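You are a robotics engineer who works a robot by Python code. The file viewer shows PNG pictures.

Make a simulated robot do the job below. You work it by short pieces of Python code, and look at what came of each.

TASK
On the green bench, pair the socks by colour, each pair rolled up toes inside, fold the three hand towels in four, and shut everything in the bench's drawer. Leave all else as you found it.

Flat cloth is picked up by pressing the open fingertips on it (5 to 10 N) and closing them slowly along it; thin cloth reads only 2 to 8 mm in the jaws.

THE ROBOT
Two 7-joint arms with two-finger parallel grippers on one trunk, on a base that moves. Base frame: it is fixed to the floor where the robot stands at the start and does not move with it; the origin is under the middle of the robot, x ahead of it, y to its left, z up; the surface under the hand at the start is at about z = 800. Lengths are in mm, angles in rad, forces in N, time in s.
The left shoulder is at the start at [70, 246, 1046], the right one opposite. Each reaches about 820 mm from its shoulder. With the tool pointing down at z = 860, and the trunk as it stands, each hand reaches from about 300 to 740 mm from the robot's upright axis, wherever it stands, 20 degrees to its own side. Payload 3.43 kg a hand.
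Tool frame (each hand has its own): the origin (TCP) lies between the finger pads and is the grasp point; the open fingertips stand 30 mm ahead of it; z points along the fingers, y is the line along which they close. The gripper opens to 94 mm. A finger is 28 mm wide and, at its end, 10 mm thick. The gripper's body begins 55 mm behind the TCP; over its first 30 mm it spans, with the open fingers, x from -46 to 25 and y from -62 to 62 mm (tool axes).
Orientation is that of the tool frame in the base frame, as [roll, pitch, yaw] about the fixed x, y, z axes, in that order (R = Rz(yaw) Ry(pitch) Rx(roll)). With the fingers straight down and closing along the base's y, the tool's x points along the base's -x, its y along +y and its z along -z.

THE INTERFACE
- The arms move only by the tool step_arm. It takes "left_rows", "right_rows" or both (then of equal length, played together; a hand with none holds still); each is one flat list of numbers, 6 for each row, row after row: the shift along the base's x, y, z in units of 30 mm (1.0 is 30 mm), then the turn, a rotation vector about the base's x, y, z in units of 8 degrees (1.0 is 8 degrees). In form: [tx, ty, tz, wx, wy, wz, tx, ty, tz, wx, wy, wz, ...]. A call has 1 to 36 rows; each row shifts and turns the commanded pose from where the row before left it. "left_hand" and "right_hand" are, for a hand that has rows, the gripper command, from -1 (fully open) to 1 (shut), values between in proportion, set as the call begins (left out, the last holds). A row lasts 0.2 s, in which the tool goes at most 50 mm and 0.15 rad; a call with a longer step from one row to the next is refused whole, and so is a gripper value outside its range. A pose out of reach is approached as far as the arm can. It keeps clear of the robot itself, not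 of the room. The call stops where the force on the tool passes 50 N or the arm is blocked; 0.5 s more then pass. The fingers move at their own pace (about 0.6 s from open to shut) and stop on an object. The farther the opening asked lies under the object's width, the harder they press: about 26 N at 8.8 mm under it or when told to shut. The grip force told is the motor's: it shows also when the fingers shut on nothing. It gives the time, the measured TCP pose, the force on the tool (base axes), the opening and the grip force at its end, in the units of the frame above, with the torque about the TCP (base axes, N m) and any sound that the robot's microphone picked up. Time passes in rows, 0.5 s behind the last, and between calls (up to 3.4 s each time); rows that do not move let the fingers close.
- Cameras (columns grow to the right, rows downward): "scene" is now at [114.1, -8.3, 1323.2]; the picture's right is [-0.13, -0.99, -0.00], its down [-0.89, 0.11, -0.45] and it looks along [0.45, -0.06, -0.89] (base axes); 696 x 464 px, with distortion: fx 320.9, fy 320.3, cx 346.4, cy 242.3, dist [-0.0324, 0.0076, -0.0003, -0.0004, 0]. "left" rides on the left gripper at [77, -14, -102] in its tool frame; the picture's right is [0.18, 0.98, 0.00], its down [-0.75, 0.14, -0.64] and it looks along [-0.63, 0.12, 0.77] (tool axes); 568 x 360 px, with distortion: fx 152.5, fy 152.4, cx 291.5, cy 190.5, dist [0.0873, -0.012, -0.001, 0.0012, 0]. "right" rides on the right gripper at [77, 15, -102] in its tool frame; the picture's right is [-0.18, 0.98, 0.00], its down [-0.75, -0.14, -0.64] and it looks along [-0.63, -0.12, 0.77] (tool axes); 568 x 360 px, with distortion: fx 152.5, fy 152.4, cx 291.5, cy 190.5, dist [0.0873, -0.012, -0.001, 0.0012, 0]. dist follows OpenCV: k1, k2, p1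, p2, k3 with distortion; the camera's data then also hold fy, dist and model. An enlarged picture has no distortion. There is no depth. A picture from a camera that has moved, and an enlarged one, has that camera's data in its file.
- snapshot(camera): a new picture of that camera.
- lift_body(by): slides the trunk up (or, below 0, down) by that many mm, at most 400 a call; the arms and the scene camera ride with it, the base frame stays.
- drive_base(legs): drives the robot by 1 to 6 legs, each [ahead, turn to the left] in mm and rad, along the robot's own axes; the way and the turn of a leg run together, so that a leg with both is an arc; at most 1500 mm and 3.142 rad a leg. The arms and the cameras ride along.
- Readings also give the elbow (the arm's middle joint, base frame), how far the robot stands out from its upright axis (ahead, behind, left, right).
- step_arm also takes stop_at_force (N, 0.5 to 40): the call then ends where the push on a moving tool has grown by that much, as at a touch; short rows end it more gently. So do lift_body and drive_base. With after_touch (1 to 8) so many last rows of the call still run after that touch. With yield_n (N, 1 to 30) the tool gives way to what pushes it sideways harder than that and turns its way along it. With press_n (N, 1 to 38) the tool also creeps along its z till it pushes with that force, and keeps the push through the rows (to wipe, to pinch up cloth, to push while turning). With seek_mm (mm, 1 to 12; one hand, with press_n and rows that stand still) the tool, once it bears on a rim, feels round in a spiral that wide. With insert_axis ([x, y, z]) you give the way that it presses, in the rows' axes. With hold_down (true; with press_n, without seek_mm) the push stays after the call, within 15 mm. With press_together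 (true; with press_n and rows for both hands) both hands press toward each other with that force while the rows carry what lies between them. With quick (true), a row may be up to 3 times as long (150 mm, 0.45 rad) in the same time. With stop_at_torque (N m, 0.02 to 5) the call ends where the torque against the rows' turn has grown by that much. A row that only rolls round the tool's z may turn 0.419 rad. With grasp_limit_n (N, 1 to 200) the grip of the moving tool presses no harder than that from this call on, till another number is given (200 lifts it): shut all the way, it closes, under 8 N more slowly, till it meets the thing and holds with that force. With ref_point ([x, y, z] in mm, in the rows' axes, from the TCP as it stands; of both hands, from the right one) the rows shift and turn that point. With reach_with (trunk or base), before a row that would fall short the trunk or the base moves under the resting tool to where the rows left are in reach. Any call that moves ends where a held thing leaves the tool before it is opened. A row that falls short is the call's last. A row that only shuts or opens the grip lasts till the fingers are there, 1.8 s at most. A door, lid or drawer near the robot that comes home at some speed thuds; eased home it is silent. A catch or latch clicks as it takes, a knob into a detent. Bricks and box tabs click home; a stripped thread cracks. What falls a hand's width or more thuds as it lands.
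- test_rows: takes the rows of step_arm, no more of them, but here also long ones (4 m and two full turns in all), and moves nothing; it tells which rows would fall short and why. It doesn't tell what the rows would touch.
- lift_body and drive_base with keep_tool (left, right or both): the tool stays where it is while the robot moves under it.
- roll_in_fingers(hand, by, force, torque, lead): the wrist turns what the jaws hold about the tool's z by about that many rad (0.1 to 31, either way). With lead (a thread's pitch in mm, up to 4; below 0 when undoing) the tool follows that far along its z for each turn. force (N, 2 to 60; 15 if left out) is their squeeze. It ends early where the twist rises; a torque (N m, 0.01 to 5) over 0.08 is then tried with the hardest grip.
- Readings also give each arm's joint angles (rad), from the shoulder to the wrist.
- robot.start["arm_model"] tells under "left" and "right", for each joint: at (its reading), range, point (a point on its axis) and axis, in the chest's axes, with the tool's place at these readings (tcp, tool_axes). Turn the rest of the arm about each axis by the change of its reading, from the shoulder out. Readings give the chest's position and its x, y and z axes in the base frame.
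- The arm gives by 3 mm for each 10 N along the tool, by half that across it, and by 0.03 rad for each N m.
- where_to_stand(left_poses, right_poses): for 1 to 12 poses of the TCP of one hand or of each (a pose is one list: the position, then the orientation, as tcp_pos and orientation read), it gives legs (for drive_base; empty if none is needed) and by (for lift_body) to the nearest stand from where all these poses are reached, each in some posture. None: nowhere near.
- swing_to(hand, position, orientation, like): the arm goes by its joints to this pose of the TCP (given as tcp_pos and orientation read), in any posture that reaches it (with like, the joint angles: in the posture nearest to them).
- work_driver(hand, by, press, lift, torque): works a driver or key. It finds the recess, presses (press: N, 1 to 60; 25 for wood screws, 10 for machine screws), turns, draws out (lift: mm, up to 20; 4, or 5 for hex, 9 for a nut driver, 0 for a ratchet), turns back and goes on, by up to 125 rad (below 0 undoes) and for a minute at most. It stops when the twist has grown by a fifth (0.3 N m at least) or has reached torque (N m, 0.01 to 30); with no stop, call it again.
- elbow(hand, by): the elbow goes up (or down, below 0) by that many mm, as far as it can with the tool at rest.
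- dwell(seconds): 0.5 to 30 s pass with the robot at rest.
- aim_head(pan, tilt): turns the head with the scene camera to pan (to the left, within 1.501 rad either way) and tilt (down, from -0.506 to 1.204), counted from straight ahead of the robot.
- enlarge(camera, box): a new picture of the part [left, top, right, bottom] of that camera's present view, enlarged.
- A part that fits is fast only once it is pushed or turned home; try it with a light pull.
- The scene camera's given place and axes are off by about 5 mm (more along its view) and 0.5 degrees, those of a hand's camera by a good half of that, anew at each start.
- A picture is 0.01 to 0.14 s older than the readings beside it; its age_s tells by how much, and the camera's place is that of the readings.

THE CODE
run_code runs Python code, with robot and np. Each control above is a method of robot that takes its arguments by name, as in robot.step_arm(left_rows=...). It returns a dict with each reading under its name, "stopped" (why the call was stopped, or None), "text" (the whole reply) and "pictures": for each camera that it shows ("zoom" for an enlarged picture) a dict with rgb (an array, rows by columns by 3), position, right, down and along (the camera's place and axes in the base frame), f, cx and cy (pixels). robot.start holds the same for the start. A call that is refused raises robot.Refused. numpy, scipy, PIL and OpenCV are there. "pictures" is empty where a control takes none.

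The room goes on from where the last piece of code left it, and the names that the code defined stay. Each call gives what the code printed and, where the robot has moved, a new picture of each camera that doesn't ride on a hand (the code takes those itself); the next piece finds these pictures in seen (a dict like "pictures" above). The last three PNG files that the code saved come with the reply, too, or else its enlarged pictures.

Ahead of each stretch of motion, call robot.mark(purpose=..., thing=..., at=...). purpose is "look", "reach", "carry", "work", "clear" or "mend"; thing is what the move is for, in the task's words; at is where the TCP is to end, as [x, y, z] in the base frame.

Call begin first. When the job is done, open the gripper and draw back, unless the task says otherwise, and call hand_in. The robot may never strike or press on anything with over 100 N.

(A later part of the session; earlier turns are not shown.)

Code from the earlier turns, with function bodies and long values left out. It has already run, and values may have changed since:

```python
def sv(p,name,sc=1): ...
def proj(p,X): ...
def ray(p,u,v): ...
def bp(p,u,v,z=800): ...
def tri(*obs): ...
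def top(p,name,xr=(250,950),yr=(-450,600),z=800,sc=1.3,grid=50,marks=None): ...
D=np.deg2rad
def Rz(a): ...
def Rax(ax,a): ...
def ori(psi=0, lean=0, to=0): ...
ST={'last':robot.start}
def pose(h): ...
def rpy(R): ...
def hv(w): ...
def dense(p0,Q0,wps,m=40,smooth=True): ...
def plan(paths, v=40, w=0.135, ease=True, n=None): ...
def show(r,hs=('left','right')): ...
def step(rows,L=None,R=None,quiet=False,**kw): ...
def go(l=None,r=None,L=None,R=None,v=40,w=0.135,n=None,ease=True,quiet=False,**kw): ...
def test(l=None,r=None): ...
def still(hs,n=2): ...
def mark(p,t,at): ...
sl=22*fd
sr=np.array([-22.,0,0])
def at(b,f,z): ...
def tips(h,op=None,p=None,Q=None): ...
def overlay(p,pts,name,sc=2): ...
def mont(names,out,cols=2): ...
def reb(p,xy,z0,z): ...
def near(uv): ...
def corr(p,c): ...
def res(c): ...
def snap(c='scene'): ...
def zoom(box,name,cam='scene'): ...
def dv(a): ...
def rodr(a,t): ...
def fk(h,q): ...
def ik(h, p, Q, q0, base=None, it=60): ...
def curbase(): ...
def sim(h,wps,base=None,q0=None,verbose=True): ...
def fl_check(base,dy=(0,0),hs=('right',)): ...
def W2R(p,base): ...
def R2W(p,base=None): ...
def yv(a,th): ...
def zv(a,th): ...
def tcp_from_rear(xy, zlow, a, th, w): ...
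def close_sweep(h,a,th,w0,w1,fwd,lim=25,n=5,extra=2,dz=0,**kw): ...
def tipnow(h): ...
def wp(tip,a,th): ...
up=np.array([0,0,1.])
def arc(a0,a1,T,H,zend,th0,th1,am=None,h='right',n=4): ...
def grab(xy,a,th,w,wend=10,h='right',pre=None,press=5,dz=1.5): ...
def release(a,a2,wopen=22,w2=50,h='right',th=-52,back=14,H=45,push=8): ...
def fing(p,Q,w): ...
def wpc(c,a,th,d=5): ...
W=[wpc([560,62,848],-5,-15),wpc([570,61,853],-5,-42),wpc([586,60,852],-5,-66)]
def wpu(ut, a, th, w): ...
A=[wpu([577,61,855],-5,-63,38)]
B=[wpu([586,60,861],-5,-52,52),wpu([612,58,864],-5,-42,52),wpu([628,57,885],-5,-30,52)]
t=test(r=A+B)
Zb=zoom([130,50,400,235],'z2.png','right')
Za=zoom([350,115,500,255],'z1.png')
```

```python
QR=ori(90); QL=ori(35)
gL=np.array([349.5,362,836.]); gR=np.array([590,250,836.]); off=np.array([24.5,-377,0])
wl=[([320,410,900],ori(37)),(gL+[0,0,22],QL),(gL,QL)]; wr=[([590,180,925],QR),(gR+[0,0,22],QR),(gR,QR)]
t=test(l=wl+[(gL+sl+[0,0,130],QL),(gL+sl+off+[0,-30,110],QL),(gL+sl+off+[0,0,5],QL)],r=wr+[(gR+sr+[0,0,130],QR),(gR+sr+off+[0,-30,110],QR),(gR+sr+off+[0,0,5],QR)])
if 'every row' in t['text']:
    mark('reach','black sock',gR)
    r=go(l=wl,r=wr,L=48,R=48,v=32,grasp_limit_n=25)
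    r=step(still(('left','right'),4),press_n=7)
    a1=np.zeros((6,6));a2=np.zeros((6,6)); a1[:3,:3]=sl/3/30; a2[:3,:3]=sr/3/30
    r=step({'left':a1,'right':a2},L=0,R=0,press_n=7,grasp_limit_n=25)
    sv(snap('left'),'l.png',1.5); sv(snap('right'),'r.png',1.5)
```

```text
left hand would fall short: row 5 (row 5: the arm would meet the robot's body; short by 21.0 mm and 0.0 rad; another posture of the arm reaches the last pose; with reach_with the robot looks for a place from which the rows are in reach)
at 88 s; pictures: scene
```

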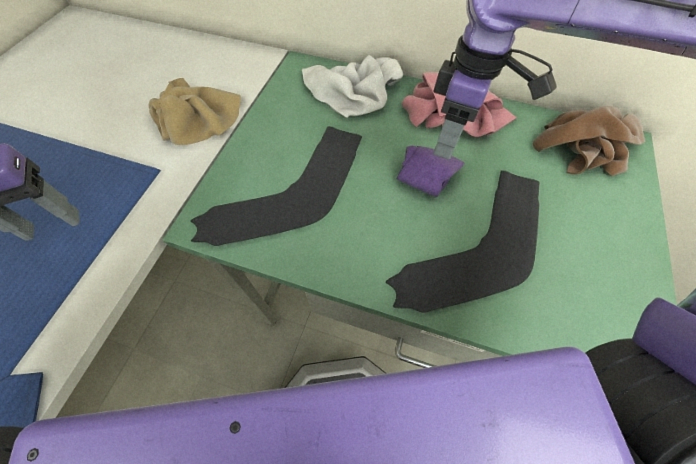

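```python
flips=((-56,[345,205,830],60),(-50,[385,155,830],80),(-30,[432,100,835],85),(-10,[460,78,835],105),(-5,[555,62,840],40))
def fl_check(base,dy=(0,0),hs=('right',)):
  for h in hs:
    s=''
    for (a,P_,L_),(t0,t1) in zip(flips,((15,-52),(18,-52),(22,-50),(22,-46),(6,-62))):
        P_=np.array(P_,float)+[dy[0],dy[1],0]
        o=sim(h,[(P_+[0,0,60],ori(a+90,10,a)),(P_,ori(a+90,t0,a)),(P_+L_/2*dv(a)+[0,0,40],ori(a+90,-15,a)),(P_+(L_+40)*dv(a)+[0,0,15],ori(a+90,t1,a))],base,robot.start[h+'_joint angles'],False)
        s+=' | '+' '.join('%.0f'%(x[0]+300*x[1]) for x in o)
    print(base,dy,h,s)
for base in [(48,12,hd,z) for hd in (14,8,2,-4) for z in (1046,1120)]+[(80,12,4,1120),(100,5,0,1120),(20,0,8,1046)]:
    fl_check(base,(12,-190))
```

```text
(48, 12, 14, 1046) (12, -190) right  | 0 0 0 0 | 0 0 0 0 | 0 0 0 0 | 0 8 0 0 | 0 0 0 65
(48, 12, 14, 1120) (12, -190) right  | 0 0 0 0 | 0 0 0 0 | 0 0 0 0 | 0 0 0 0 | 0 0 0 62
(48, 12, 8, 1046) (12, -190) right  | 0 0 0 0 | 0 0 0 0 | 0 0 0 0 | 0 0 0 0 | 0 0 0 92
(48, 12, 8, 1120) (12, -190) right  | 0 0 0 0 | 0 0 0 0 | 0 0 0 0 | 0 0 0 0 | 0 0 0 90
(48, 12, 2, 1046) (12, -190) right  | 0 0 0 0 | 0 0 0 0 | 0 0 0 0 | 0 0 0 7 | 0 0 0 119
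(48, 12, 2, 1120) (12, -190) right  | 0 0 0 0 | 0 0 0 0 | 0 0 0 0 | 0 0 0 20 | 0 0 0 118
(48, 12, -4, 1046) (12, -190) right  | 0 0 0 0 | 0 0 0 0 | 0 0 0 0 | 0 0 0 38 | 0 0 0 148
(48, 12, -4, 1120) (12, -190) right  | 0 0 0 0 | 0 0 0 0 | 0 0 0 0 | 0 0 0 69 | 0 0 0 147
(80, 12, 4, 1120) (12, -190) right  | 0 0 0 0 | 0 0 0 0 | 0 0 0 0 | 0 0 0 0 | 0 0 0 73
(100, 5, 0, 1120) (12, -190) right  | 0 0 0 0 | 0 0 0 0 | 0 0 0 0 | 0 0 0 0 | 0 0 0 70
(20, 0, 8, 1046) (12, -190) right  | 0 0 0 0 | 0 0 0 0 | 0 0 0 0 | 0 0 0 11 | 0 0 0 122
at 88 s; pictures: none, as the robot has not moved
```

```python
t=test(l=wl+[(gL+sl+[0,0,130],QL)],r=wr+[(gR+sr+[0,0,130],QR)])
if 'every row' in t['text']:
    mark('reach','black sock',gR)
    r=go(l=wl,r=wr,L=48,R=48,v=32,grasp_limit_n=25)
    r=step(still(('left','right'),4),press_n=7)
    a1=np.zeros((6,6));a2=np.zeros((6,6)); a1[:3,:3]=sl/3/30; a2[:3,:3]=sr/3/30
    r=step({'left':a1,'right':a2},L=0,R=0,press_n=7,grasp_limit_n=25)
    sv(snap('left'),'l.png',1.5); sv(snap('right'),'r.png',1.5)
```

```text
every row is in reach
t=90.7 stop=None
 l p=[349.8, 361.5, 836.3] o=[3.138, -0.002, -2.533] F=[0.4, 0.4, 0.2] op=48.3 g=0.0 q=[1.951, 0.806, 1.101, 2.047, -0.969, -1.536, 1.7]
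 r p=[590.0, 249.4, 836.1] o=[3.14, -0.002, -1.566] F=[1.6, -3.2, -1.4] op=48.4 g=0.1 q=[1.944, 0.154, 0.885, 1.189, -0.548, -1.41, 0.122]
  > left joints allow a turn about the tool's z of: [5.411, -2.618] | right joints allow a turn about the tool's z of: [3.316, -3.491]
t=91.9 stop=None
 l p=[349.3, 361.3, 832.1] o=[3.14, 0.003, -2.532] F=[0.7, 2.6, 8.0] op=48.3 g=0.1 q=[1.943, 0.805, 1.094, 2.046, -0.988, -1.52, 1.696]
 r p=[589.6, 249.4, 832.3] o=[-3.14, 0.002, -1.566] F=[2.6, -4.4, 9.3] op=48.4 g=0.0 q=[1.936, 0.15, 0.881, 1.183, -0.557, -1.396, 0.117]
  > left joints allow a turn about the tool's z of: [5.411, -2.618] | right joints allow a turn about the tool's z of: [3.316, -3.491]
t=93.3 stop=None
 l p=[360.9, 344.3, 832.3] o=[3.136, 0.007, -2.532] F=[-0.7, 3.8, 5.0] op=2.9 g=9.1 q=[1.946, 0.73, 1.096, 2.019, -0.977, -1.501, 1.73]
 r p=[568.9, 249.8, 832.4] o=[-3.135, 0.002, -1.567] F=[4.3, -3.1, 7.6] op=3.5 g=6.3 q=[1.976, 0.152, 0.869, 1.276, -0.571, -1.351, 0.166]
  > left joints allow a turn about the tool's z of: [5.411, -2.618] | right joints allow a turn about the tool's z of: [3.316, -3.491]
at 93 s; pictures: scene, l.png, r.png
```

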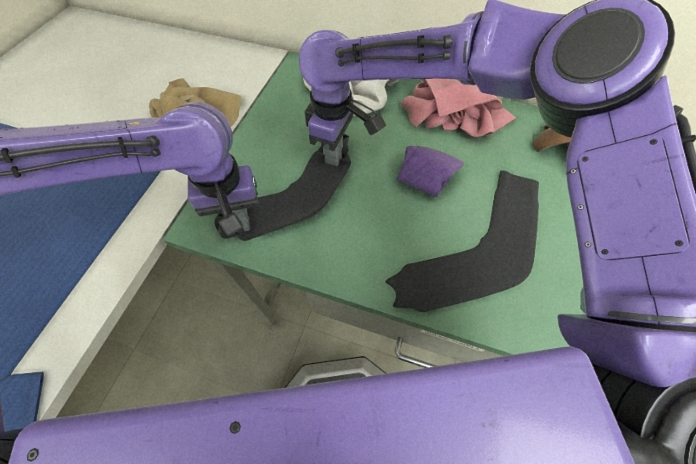

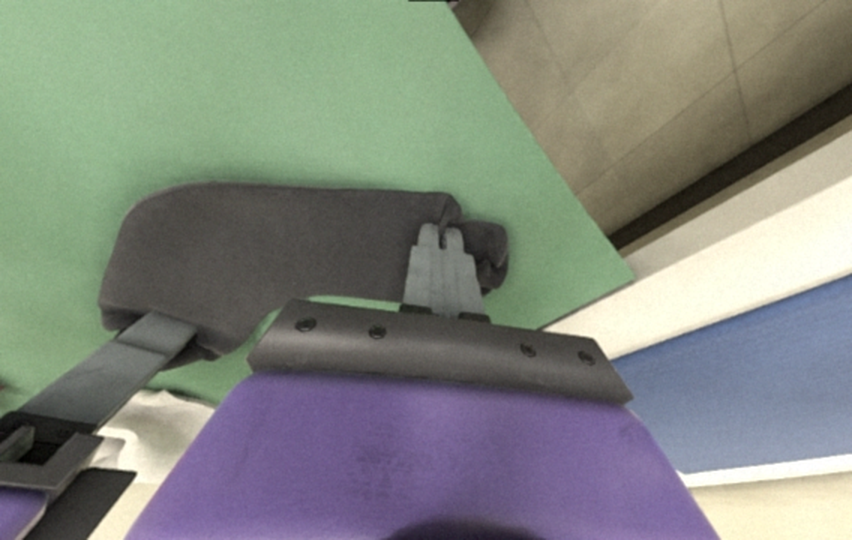

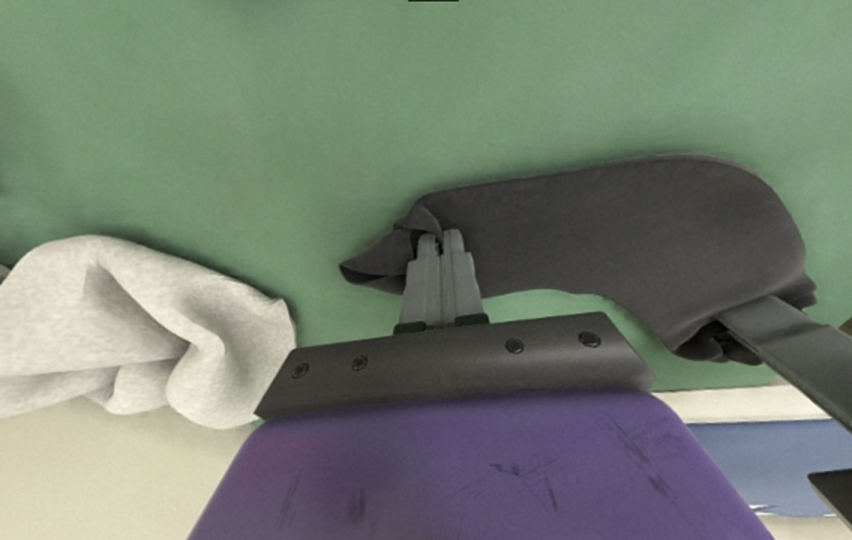

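```python
bL=gL+sl; bR=gR+sr; bL[2]=bR[2]=0
mark('carry','black sock',bR+off+[0,0,838])
# arms take the part of the way that the base turn will not
Bc=curbase(); hd=10.0
def back(p,Q,turn):  # pose now that becomes (p,Q) after the base turns by 'turn'
    c=np.array([Bc[0],Bc[1],0]); return (Rz(-turn)@(np.array(p)-c)+c,Rz(-turn)@Q)
turn=hd-Bc[2]
l1=back(bL+off*0.9+[0,0,965],QL,turn); r1=back(bR+off*0.9+[0,0,965],QR,turn); print(l1[0],r1[0])
wl=[(bL+[0,-3,890],QL),((bL+[0,0,965]+l1[0])/2,ori(45)),l1]; wr=[(bR+[0,-3,890],QR),((bR+[0,0,965]+r1[0])/2,ori(100)),r1]
t=test(l=wl,r=wr)
if 'every row' in t['text']:
    r=go(l=wl,r=wr,v=32)
    r=robot.drive_base(legs=[[0,float(D(turn))]]); ST['last']=r; show(r); print(curbase())
    p=snap(); sv(snap('left'),'l.png',1.5); sv(snap('right'),'r.png',1.5); sv(p,'s.png',2)
```

```text
[367.09731526 118.44143291 965.        ] [592.58206461  99.05760781 965.        ]
every row is in reach
t=96.2 stop=None
 l p=[367.7, 117.8, 962.0] o=[-3.136, -0.01, -2.187] F=[-0.3, 1.7, -0.8] op=2.8 g=9.0 q=[2.309, 0.136, 1.297, 1.869, -0.445, -1.489, 2.384]
 r p=[591.8, 99.3, 959.5] o=[3.133, -0.003, -1.227] F=[1.9, -4.1, -2.2] op=3.0 g=4.9 q=[2.316, 0.66, 0.899, 1.679, -0.508, -1.663, -0.131]
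  > left joints allow a turn about the tool's z of: [6.283, -1.396] | right joints allow a turn about the tool's z of: [4.189, -3.665]
t=97.8 stop=None
 l p=[385.0, 3.6, 961.7] o=[-3.136, -0.01, -2.534] F=[0.3, 1.3, -0.4] op=2.8 g=9.0 q=[2.309, 0.138, 1.295, 1.869, -0.447, -1.489, 2.382]
 r p=[589.2, -89.7, 959.7] o=[3.135, 0.0, -1.574] F=[1.1, -4.8, -2.3] op=3.0 g=5.0 q=[2.316, 0.66, 0.901, 1.679, -0.508, -1.66, -0.131]
(48.0, 13.2, np.float64(10.084057194302488), 1046.0)
at 98 s; pictures: scene, l.png, r.png, s.png
```

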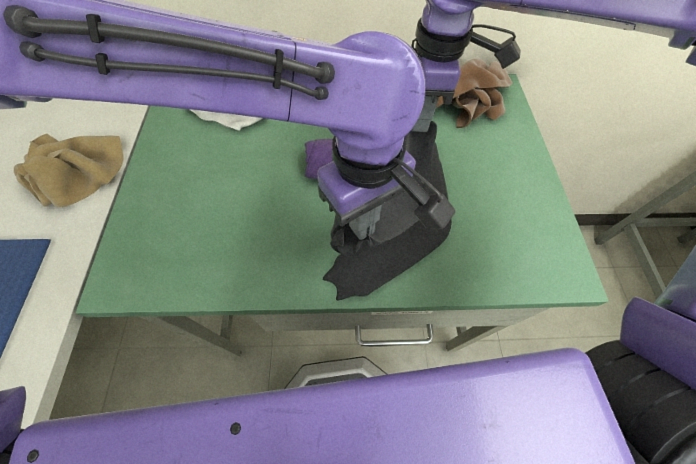

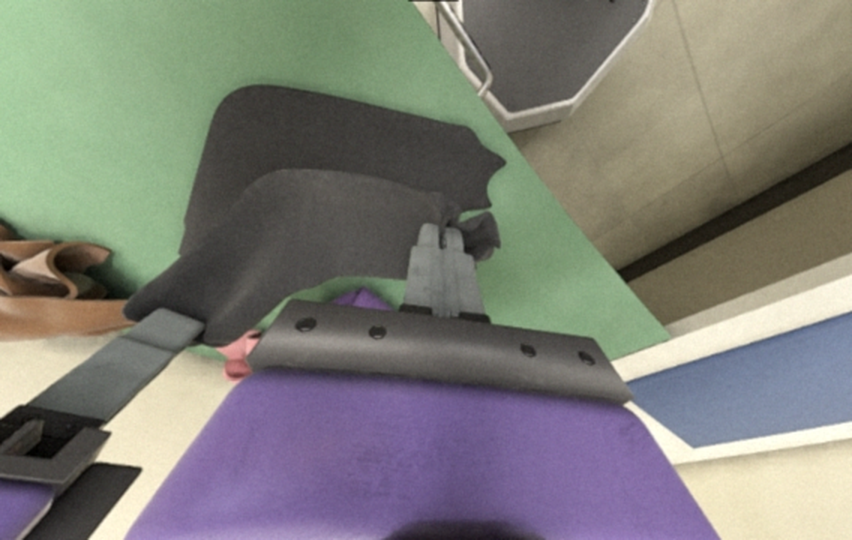

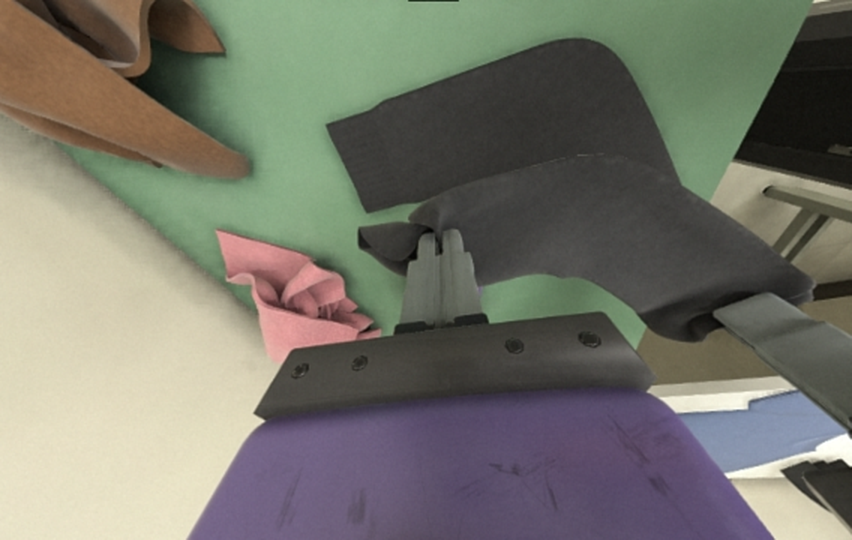

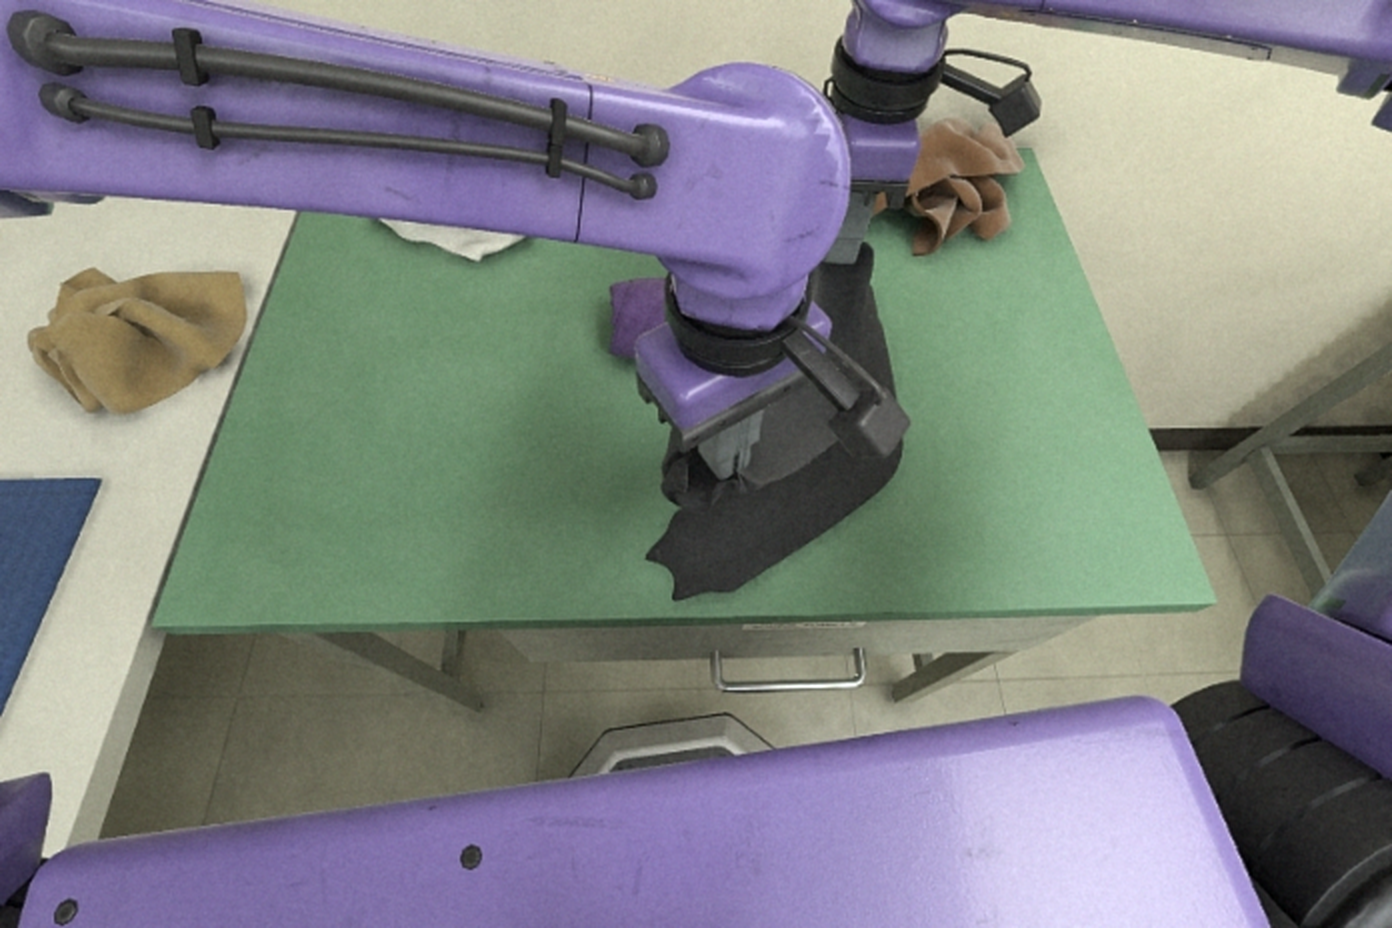

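```python
eL=bL+off; eR=bR+off
wl=[(eL-0.4*sl+[0,-14,885],QL),(eL+[0,0,837],QL)]; wr=[(eR-0.4*sr+[0,-14,885],QR),(eR+[0,0,837],QR)]
t=test(l=wl,r=wr)
if 'every row' in t['text']:
    r=go(l=wl,r=wr,v=24)
    sv(snap('left'),'l0.png',1.5)
    mark('clear','black sock',eR+[22,0,880])
    a1=np.zeros((4,6));a2=np.zeros((4,6)); a1[:2,:3]=-sl/2/30; a2[:2,:3]=-sr/2/30
    r=step({'left':a1,'right':a2},L=52,R=52)
    sv(snap('left'),'l.png',1.5); sv(snap('right'),'r.png',1.5)
```

```text
every row is in reach
t=100.0 stop=None
 l p=[386.2, -33.9, 836.9] o=[3.142, -0.002, -2.531] F=[0.2, 1.3, 0.5] op=2.8 g=9.1 q=[2.128, -0.093, 1.141, 1.81, -0.73, -1.215, 2.409]
 r p=[592.3, -127.4, 837.2] o=[3.142, 0.002, -1.574] F=[0.6, -4.9, -1.7] op=2.9 g=4.5 q=[2.129, 0.763, 0.813, 1.765, -0.827, -1.389, -0.223]
  > left joints allow a turn about the tool's z of: [6.283, -0.873] | right joints allow a turn about the tool's z of: [4.363, -2.967]
t=101.2 stop=None
 l p=[373.6, -15.4, 837.2] o=[-3.14, 0.0, -2.531] F=[0.7, 0.9, -0.3] op=52.2 g=0.1 q=[2.164, -0.04, 1.127, 1.908, -0.752, -1.173, 2.423]
 r p=[614.4, -127.7, 836.9] o=[3.14, 0.002, -1.574] F=[0.4, -4.4, -1.7] op=51.8 g=0.1 q=[2.094, 0.723, 0.826, 1.665, -0.792, -1.398, -0.279]
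  > left joints allow a turn about the tool's z of: [6.283, -0.873] | right joints allow a turn about the tool's z of: [4.363, -2.967]
at 101 s; pictures: scene, l0.png, l.png, r.png
```

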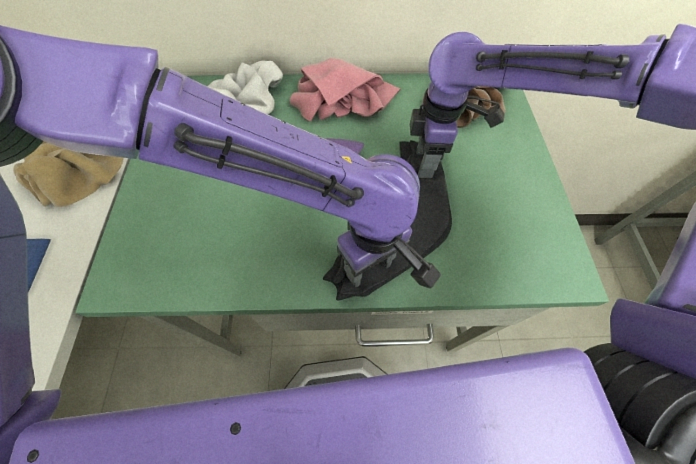

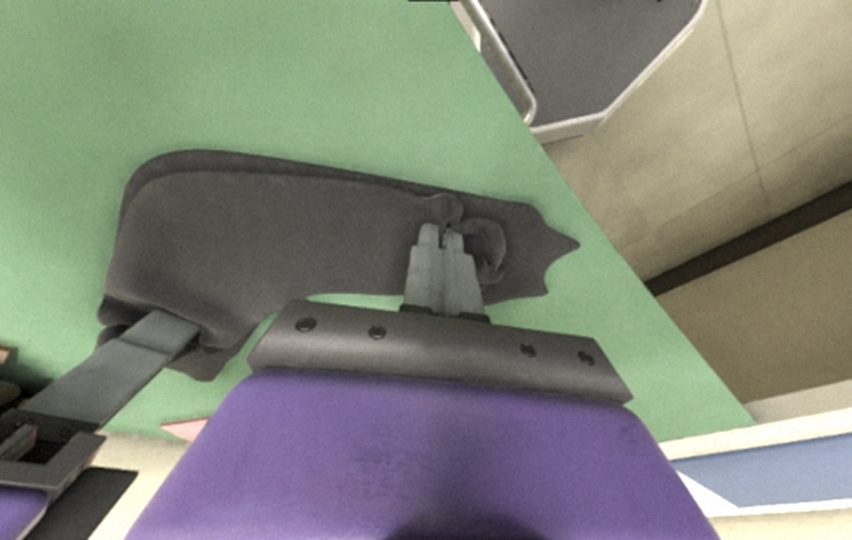

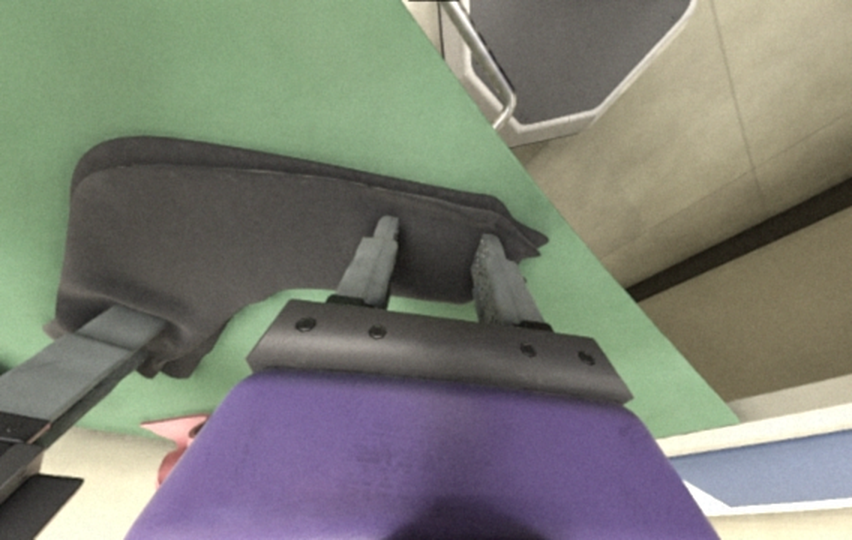

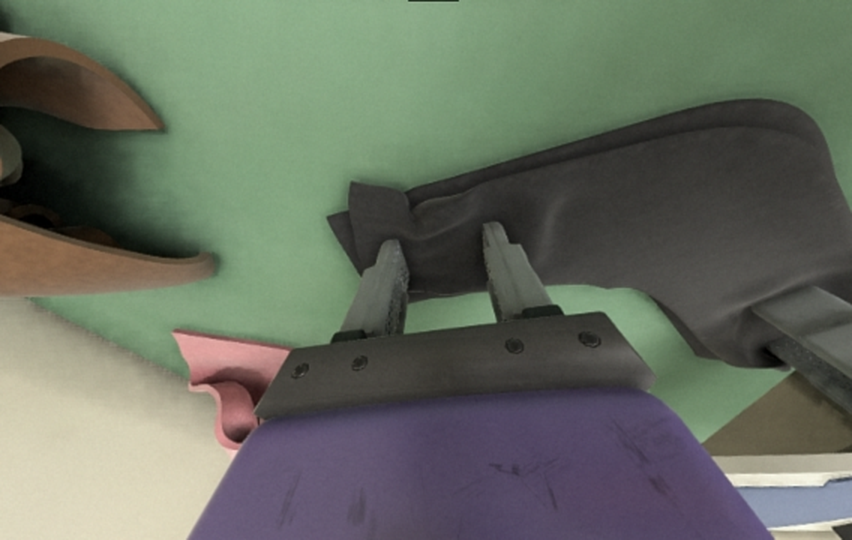

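```python
pl,_=pose('left');pr,_=pose('right')
a=-56
wl=[(pl+[0,4,50],QL),([385,130,935],ori(25)),([400,330,940],ori(15)),([400,400,940],ori(10))]
wr=[(pr+[-3,0,50],QR),([560,-130,915],ori(80)),([440,-50,905],ori(52,8,a)),([352,32,885],ori(a+90,14,a))]
t=test(l=wl,r=wr)
if 'every row' in t['text']:
    mark('reach','black socks, toes',wr[-1][0])
    r=go(l=wl,r=wr,R=42)
    PRa=snap('right'); Zb=zoom([180,70,400,215],'z2.png','right'); Za=zoom([300,190,470,320],'z1.png'); top(PRa,'t.png',xr=(290,500),yr=(-140,110),z=804,sc=4,grid=20)
```

```text
every row is in reach
t=104.8 stop=None
 l p=[400.5, 399.5, 939.9] o=[-3.14, 0.002, -2.965] F=[0.6, 0.1, 0.7] op=52.2 g=0.1 q=[2.368, 1.34, 0.97, 2.114, -0.668, -2.007, 1.4]
 r p=[352.0, 31.9, 884.5] o=[-2.895, -0.004, -2.546] F=[0.4, -1.7, -1.1] op=41.8 g=0.0 q=[2.627, 0.045, 0.981, 2.213, -0.503, -1.164, 1.408]
  > left joints allow a turn about the tool's z of: [4.538, -1.92] | right joints allow a turn about the tool's z of: [2.094, -5.585]
at 105 s; pictures: scene, z2.png, z1.png, t.png
```

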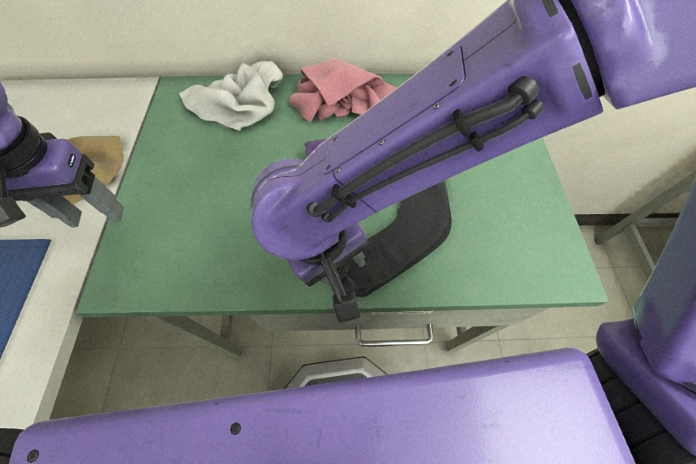

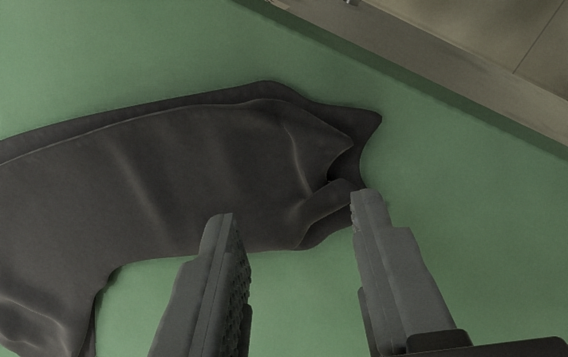

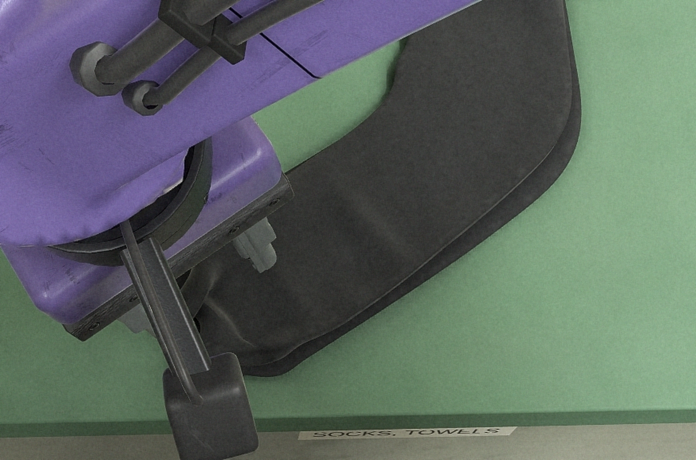

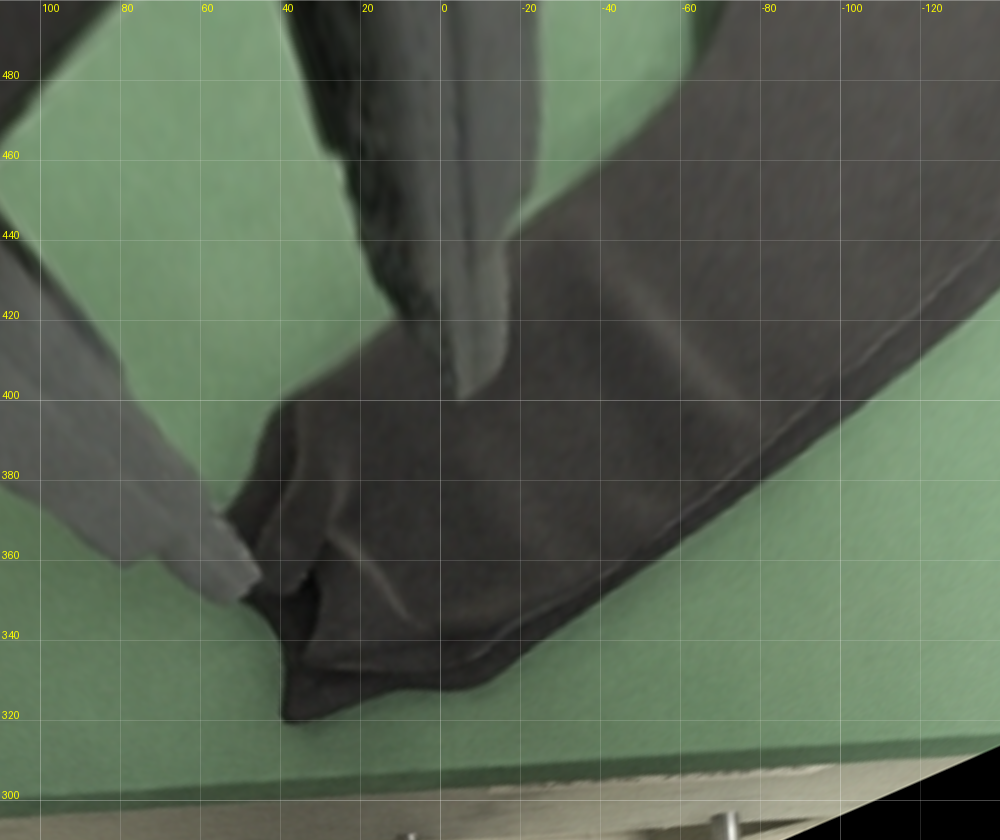

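```python
a=-56
mark('work','black socks, roll',[355,28,835])
r=grab((343,47),a,14,40,wend=6,dz=0.5)
sv(snap('right'),'r0.png',1.5)
if r['right_opening']>2.5:
    t0=tipnow('right')
    W=[wp(t0+5*dv(a)+22*up,a,-5),wp(t0+22*dv(a)+32*up,a,-30),wp(t0+46*dv(a)+20*up,a,-53)]
    t=test(r=W)
    if 'every row' in t['text']:
        r=go(r=W,v=20,w=0.13)
Zb=zoom([180,70,400,215],'z2.png','right'); Za=zoom([320,200,450,310],'z1.png')
```

```text
low 800.0 [0.1, -0.7, 7.4] [0.36, 0.12, -0.01]
t=108.6 stop=None
 r p=[358.3, 24.0, 832.6] o=[-2.901, 0.003, -2.548] F=[-2.3, 2.2, 8.2] op=4.6 g=25.8 q=[2.553, -0.04, 0.881, 2.232, -0.668, -0.983, 1.426]
  > right joints allow a turn about the tool's z of: [1.396, -5.585]
every row is in reach
t=111.2 stop=None
 r p=[402.8, -41.3, 839.1] o=[2.224, 0.0, -2.545] F=[-0.2, -1.0, 0.3] op=3.9 g=26.2 q=[1.977, 1.11, 0.838, 2.175, -0.316, -1.023, 0.274]
  > right joints allow a turn about the tool's z of: [3.84, -3.491]
at 111 s; pictures: scene, r0.png, z2.png, z1.png
```

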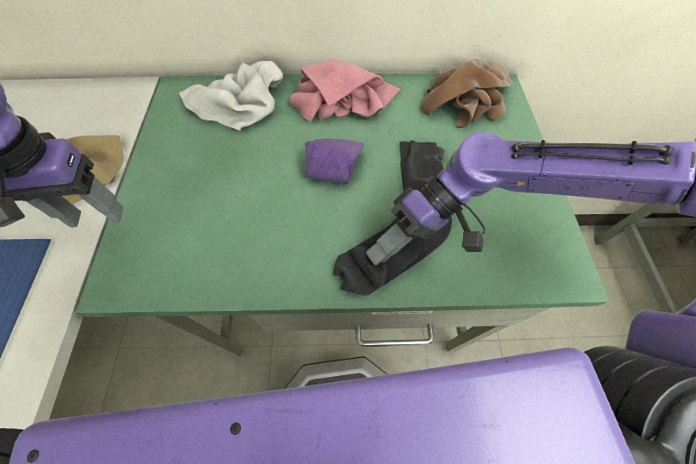

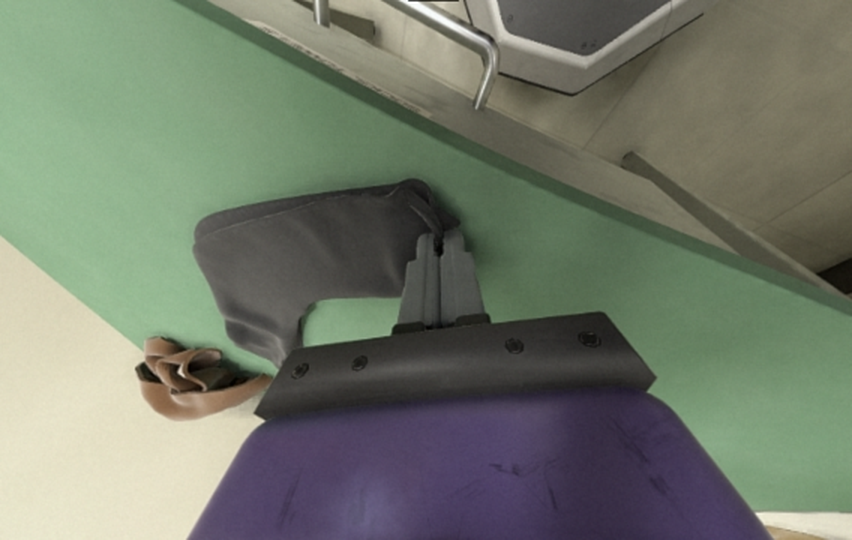

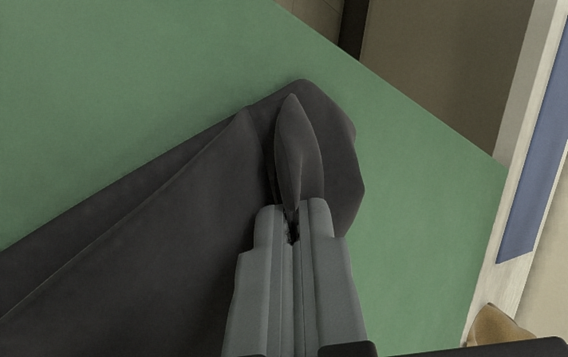

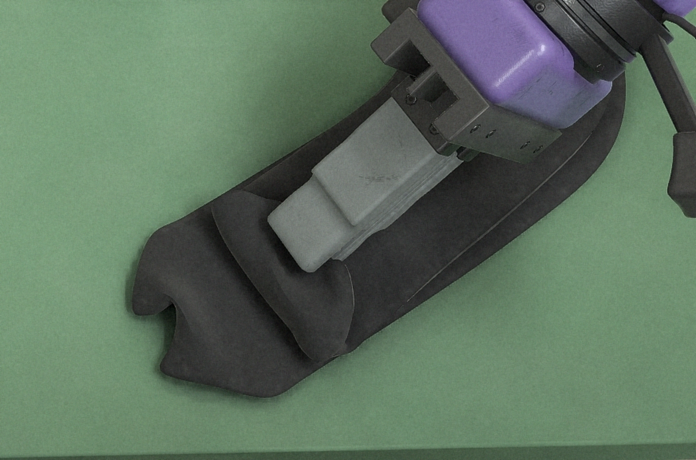

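```python
r=release(a,a,wopen=20,w2=40,th=-53,back=48,H=36,push=2)
PRa=snap('right'); Zb=zoom([180,70,400,215],'z2.png','right'); Za=zoom([300,200,450,320],'z1.png'); top(PRa,'t.png',xr=(290,500),yr=(-140,110),z=806,sc=4,grid=20)
```

```text
t=115.9 stop=None
 r p=[360.5, 22.4, 882.2] o=[-2.929, -0.007, -2.553] F=[0.0, -1.9, -1.1] op=39.9 g=0.1 q=[2.539, 0.155, 0.984, 2.234, -0.592, -1.216, 1.459]
  > right joints allow a turn about the tool's z of: [2.094, -5.585]
at 116 s; pictures: scene, z2.png, z1.png, t.png
```

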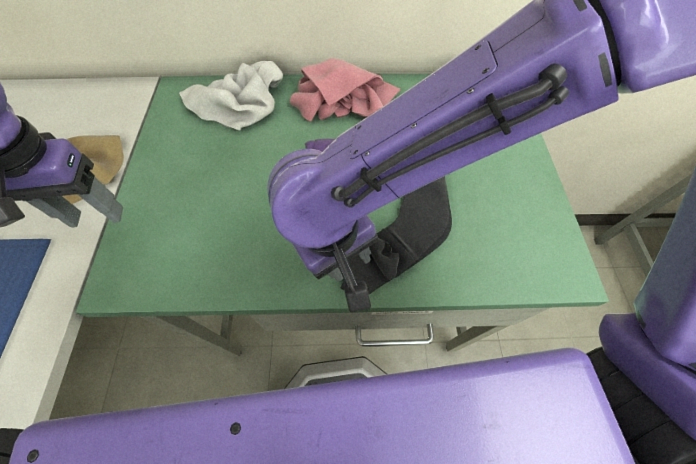

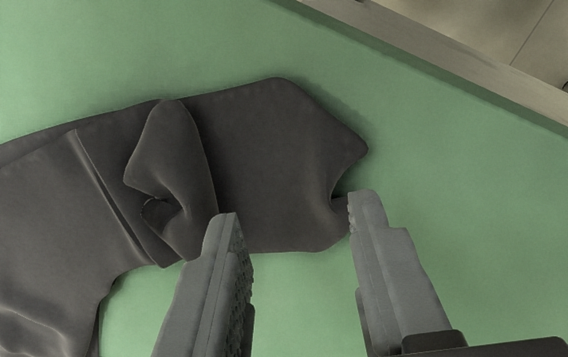

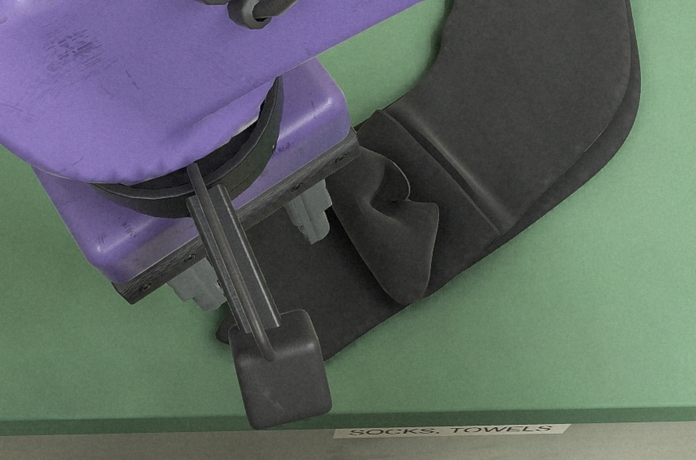

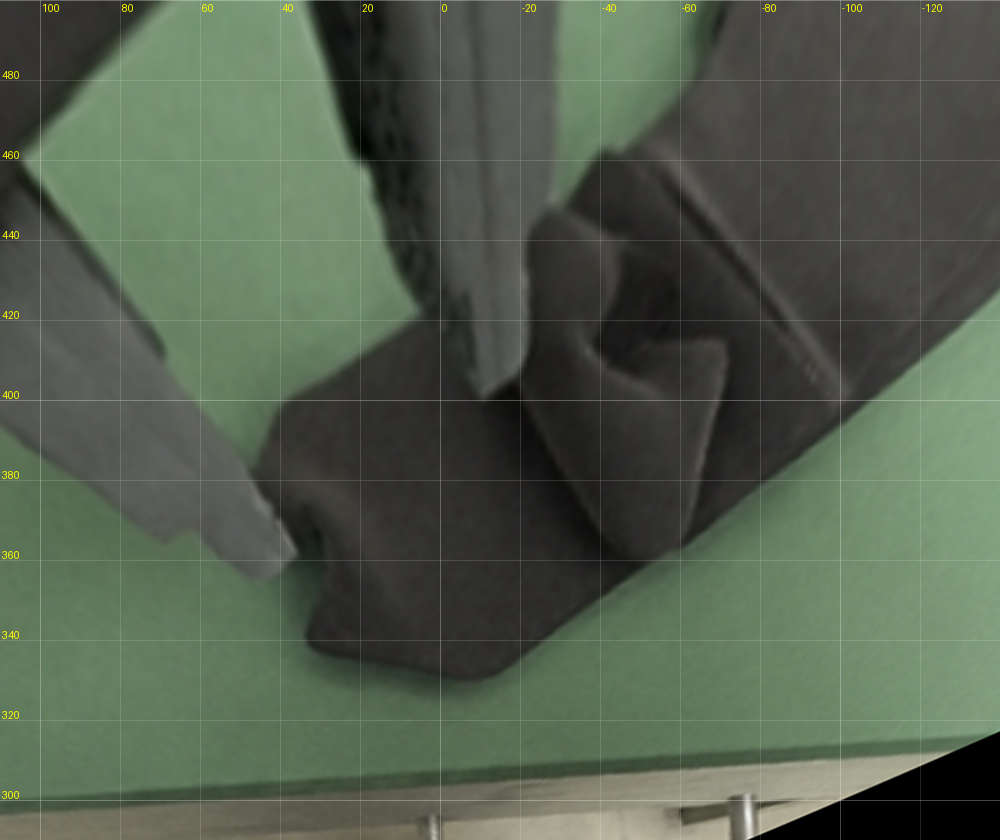

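```python
mark('mend','black socks, lower toe',[365,20,835])
r=grab((354,36),a,7,34,wend=5,dz=0.3)
sv(snap('right'),'r0.png',1.5)
if r['right_opening']>1.5:
    W=arc(a,a,68,32,826,7,-52)
    t=test(r=W)
    if 'every row' in t['text']:
        mark('work','black socks, roll',W[-1][0])
        r=go(r=W,v=20,w=0.13)
Zb=zoom([180,70,400,215],'z2.png','right'); Za=zoom([330,190,460,300],'z1.png')
```

```text
low 800.7 [0.6, -1.4, 10.5] [0.3, 0.28, 0.0]
t=119.3 stop=None
 r p=[367.3, 15.0, 832.1] o=[-3.028, 0.005, -2.548] F=[-3.7, 4.5, 8.7] op=6.0 g=2.7 q=[2.428, 0.178, 0.873, 2.274, -0.822, -1.005, 1.435]
  > right joints allow a turn about the tool's z of: [2.443, -5.411]
every row is in reach
t=121.7 stop=None
 r p=[422.4, -66.6, 841.2] o=[2.244, 0.005, -2.545] F=[0.5, -1.0, 0.8] op=3.2 g=25.7 q=[1.993, 1.164, 0.84, 2.122, -0.3, -1.138, 0.281]
  > right joints allow a turn about the tool's z of: [3.84, -3.491]
at 122 s; pictures: scene, r0.png, z2.png, z1.png
```

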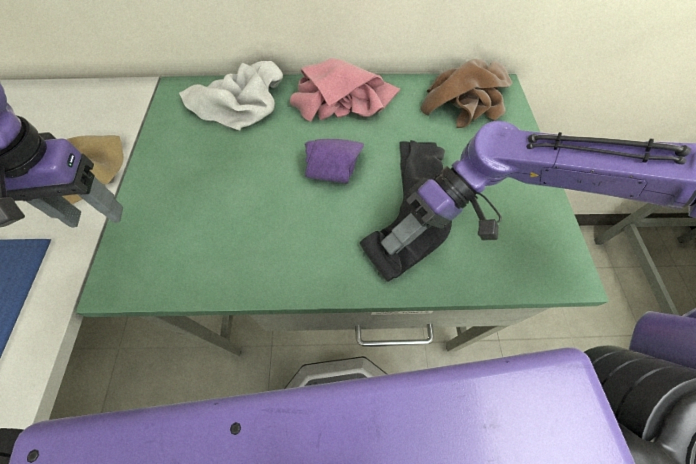

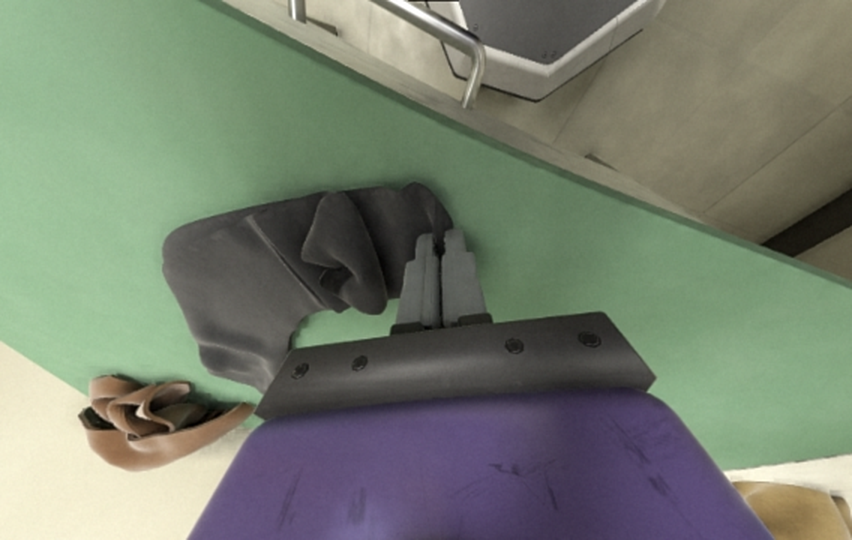

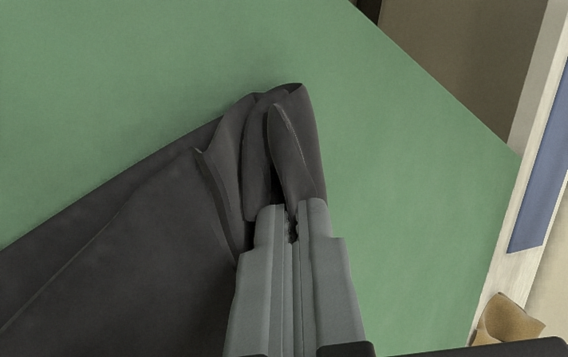

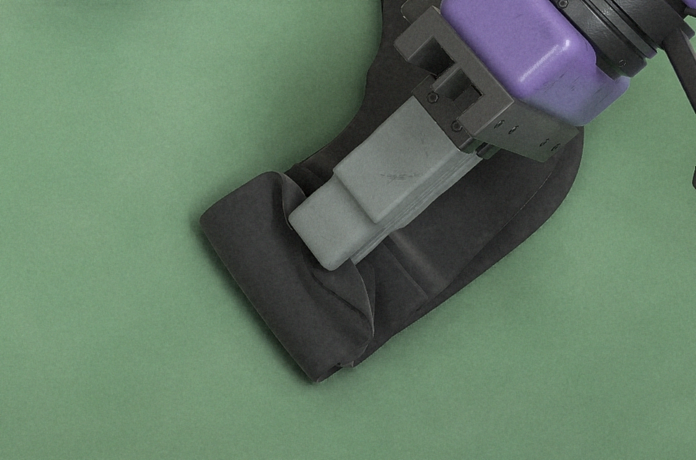

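```python
r=release(a,a,wopen=20,w2=42,th=-52,back=16,H=42,push=3)
PRa=snap('right'); Zb=zoom([180,70,400,215],'z2.png','right'); Za=zoom([330,190,460,300],'z1.png'); top(PRa,'t.png',xr=(320,540),yr=(-190,60),z=815,sc=4,grid=20)
```

```text
t=126.9 stop=None
 r p=[398.9, -31.2, 890.1] o=[-2.932, 0.0, -2.548] F=[0.4, -1.7, -0.9] op=42.2 g=0.1 q=[2.492, 0.417, 0.909, 2.304, -0.721, -1.342, 1.422]
  > right joints allow a turn about the tool's z of: [2.269, -5.411]
at 127 s; pictures: scene, z2.png, z1.png, t.png
```

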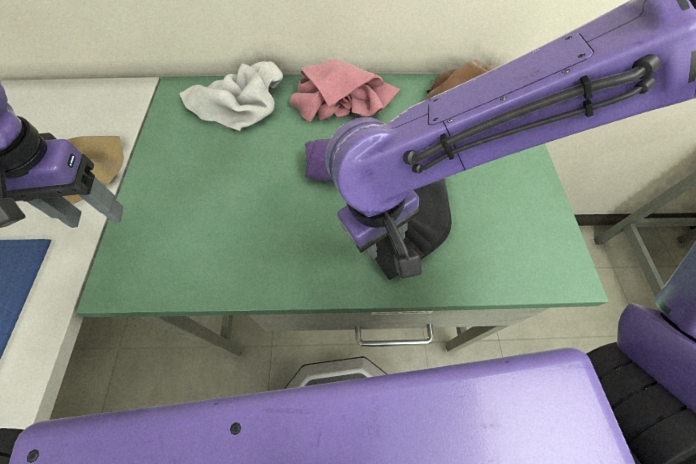

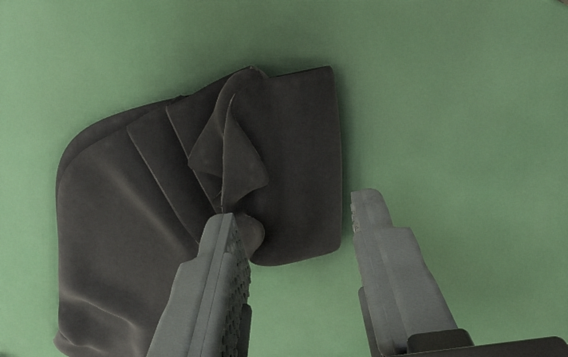

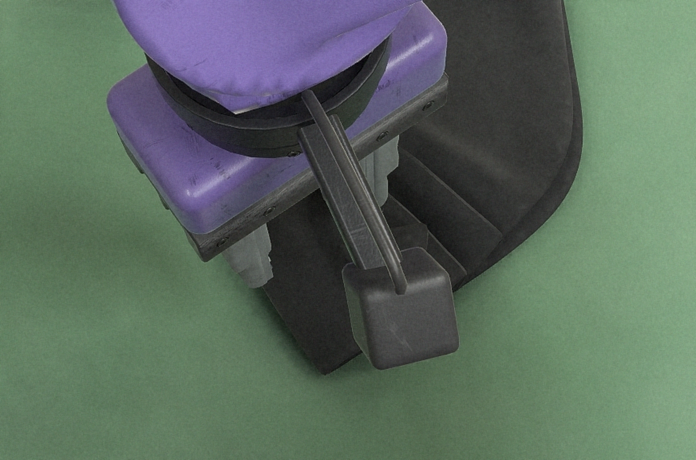

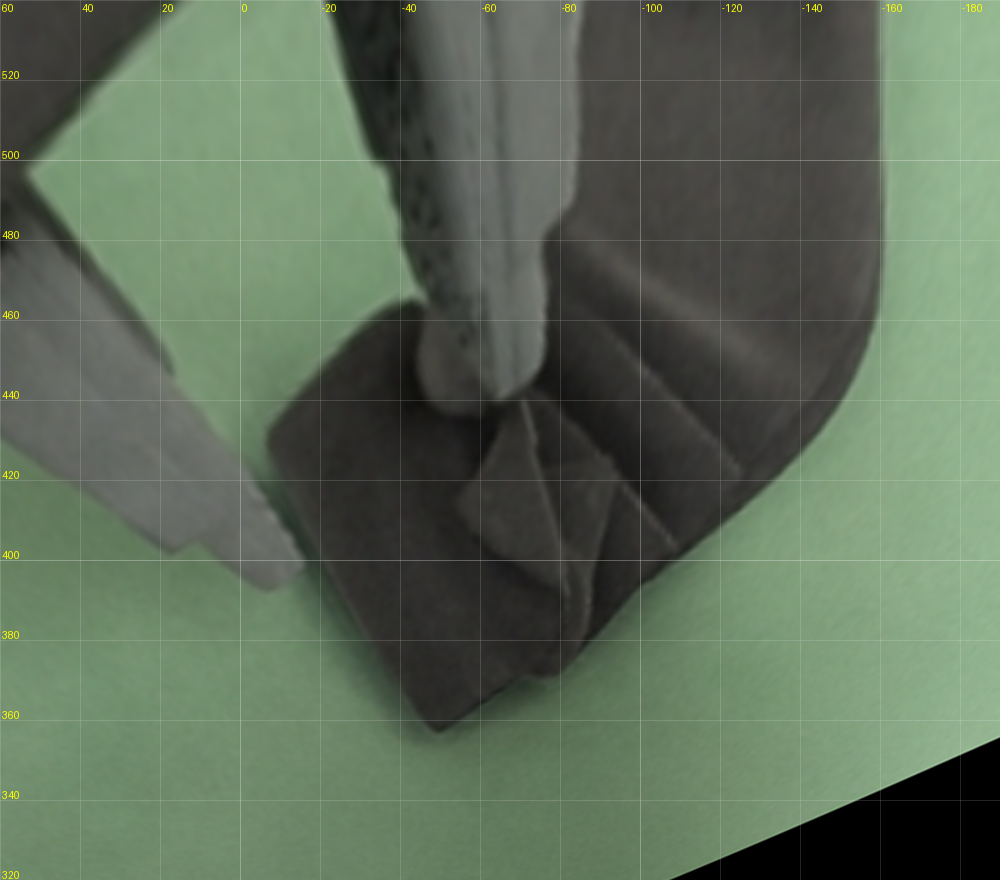

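```python
mark('work','black socks, roll',[403,-42,835])
r=grab((391,-23),-59,16,42,wend=9,dz=0.5)
sv(snap('right'),'r0.png',1.5)
if r['right_opening']>4:
    W=arc(-59,-42,56,28,828,16,-53,am=-51)
    t=test(r=W)
    if 'every row' in t['text']:
        mark('work','black socks, roll',W[-1][0])
        r=go(r=W,v=20,w=0.13)
Zb=zoom([180,70,400,215],'z2.png','right'); Za=zoom([345,175,475,285],'z1.png')
```

```text
low 800.2 [-0.2, -1.4, 5.6] [0.26, 0.05, 0.04]
t=130.2 stop=None
 r p=[404.1, -45.4, 834.5] o=[-2.859, 0.004, -2.597] F=[-2.5, 3.3, 7.8] op=4.1 g=26.7 q=[2.414, 0.307, 0.798, 2.309, -0.908, -1.229, 1.536]
  > right joints allow a turn about the tool's z of: [2.269, -5.411]
every row is in reach
t=133.1 stop=None
 r p=[462.9, -113.6, 843.0] o=[2.213, 0.0, -2.299] F=[0.6, -2.0, 1.5] op=4.0 g=26.5 q=[1.962, 1.056, 0.843, 1.838, -0.044, -1.562, 0.133]
  > right joints allow a turn about the tool's z of: [3.665, -3.491]
at 133 s; pictures: scene, r0.png, z2.png, z1.png
```

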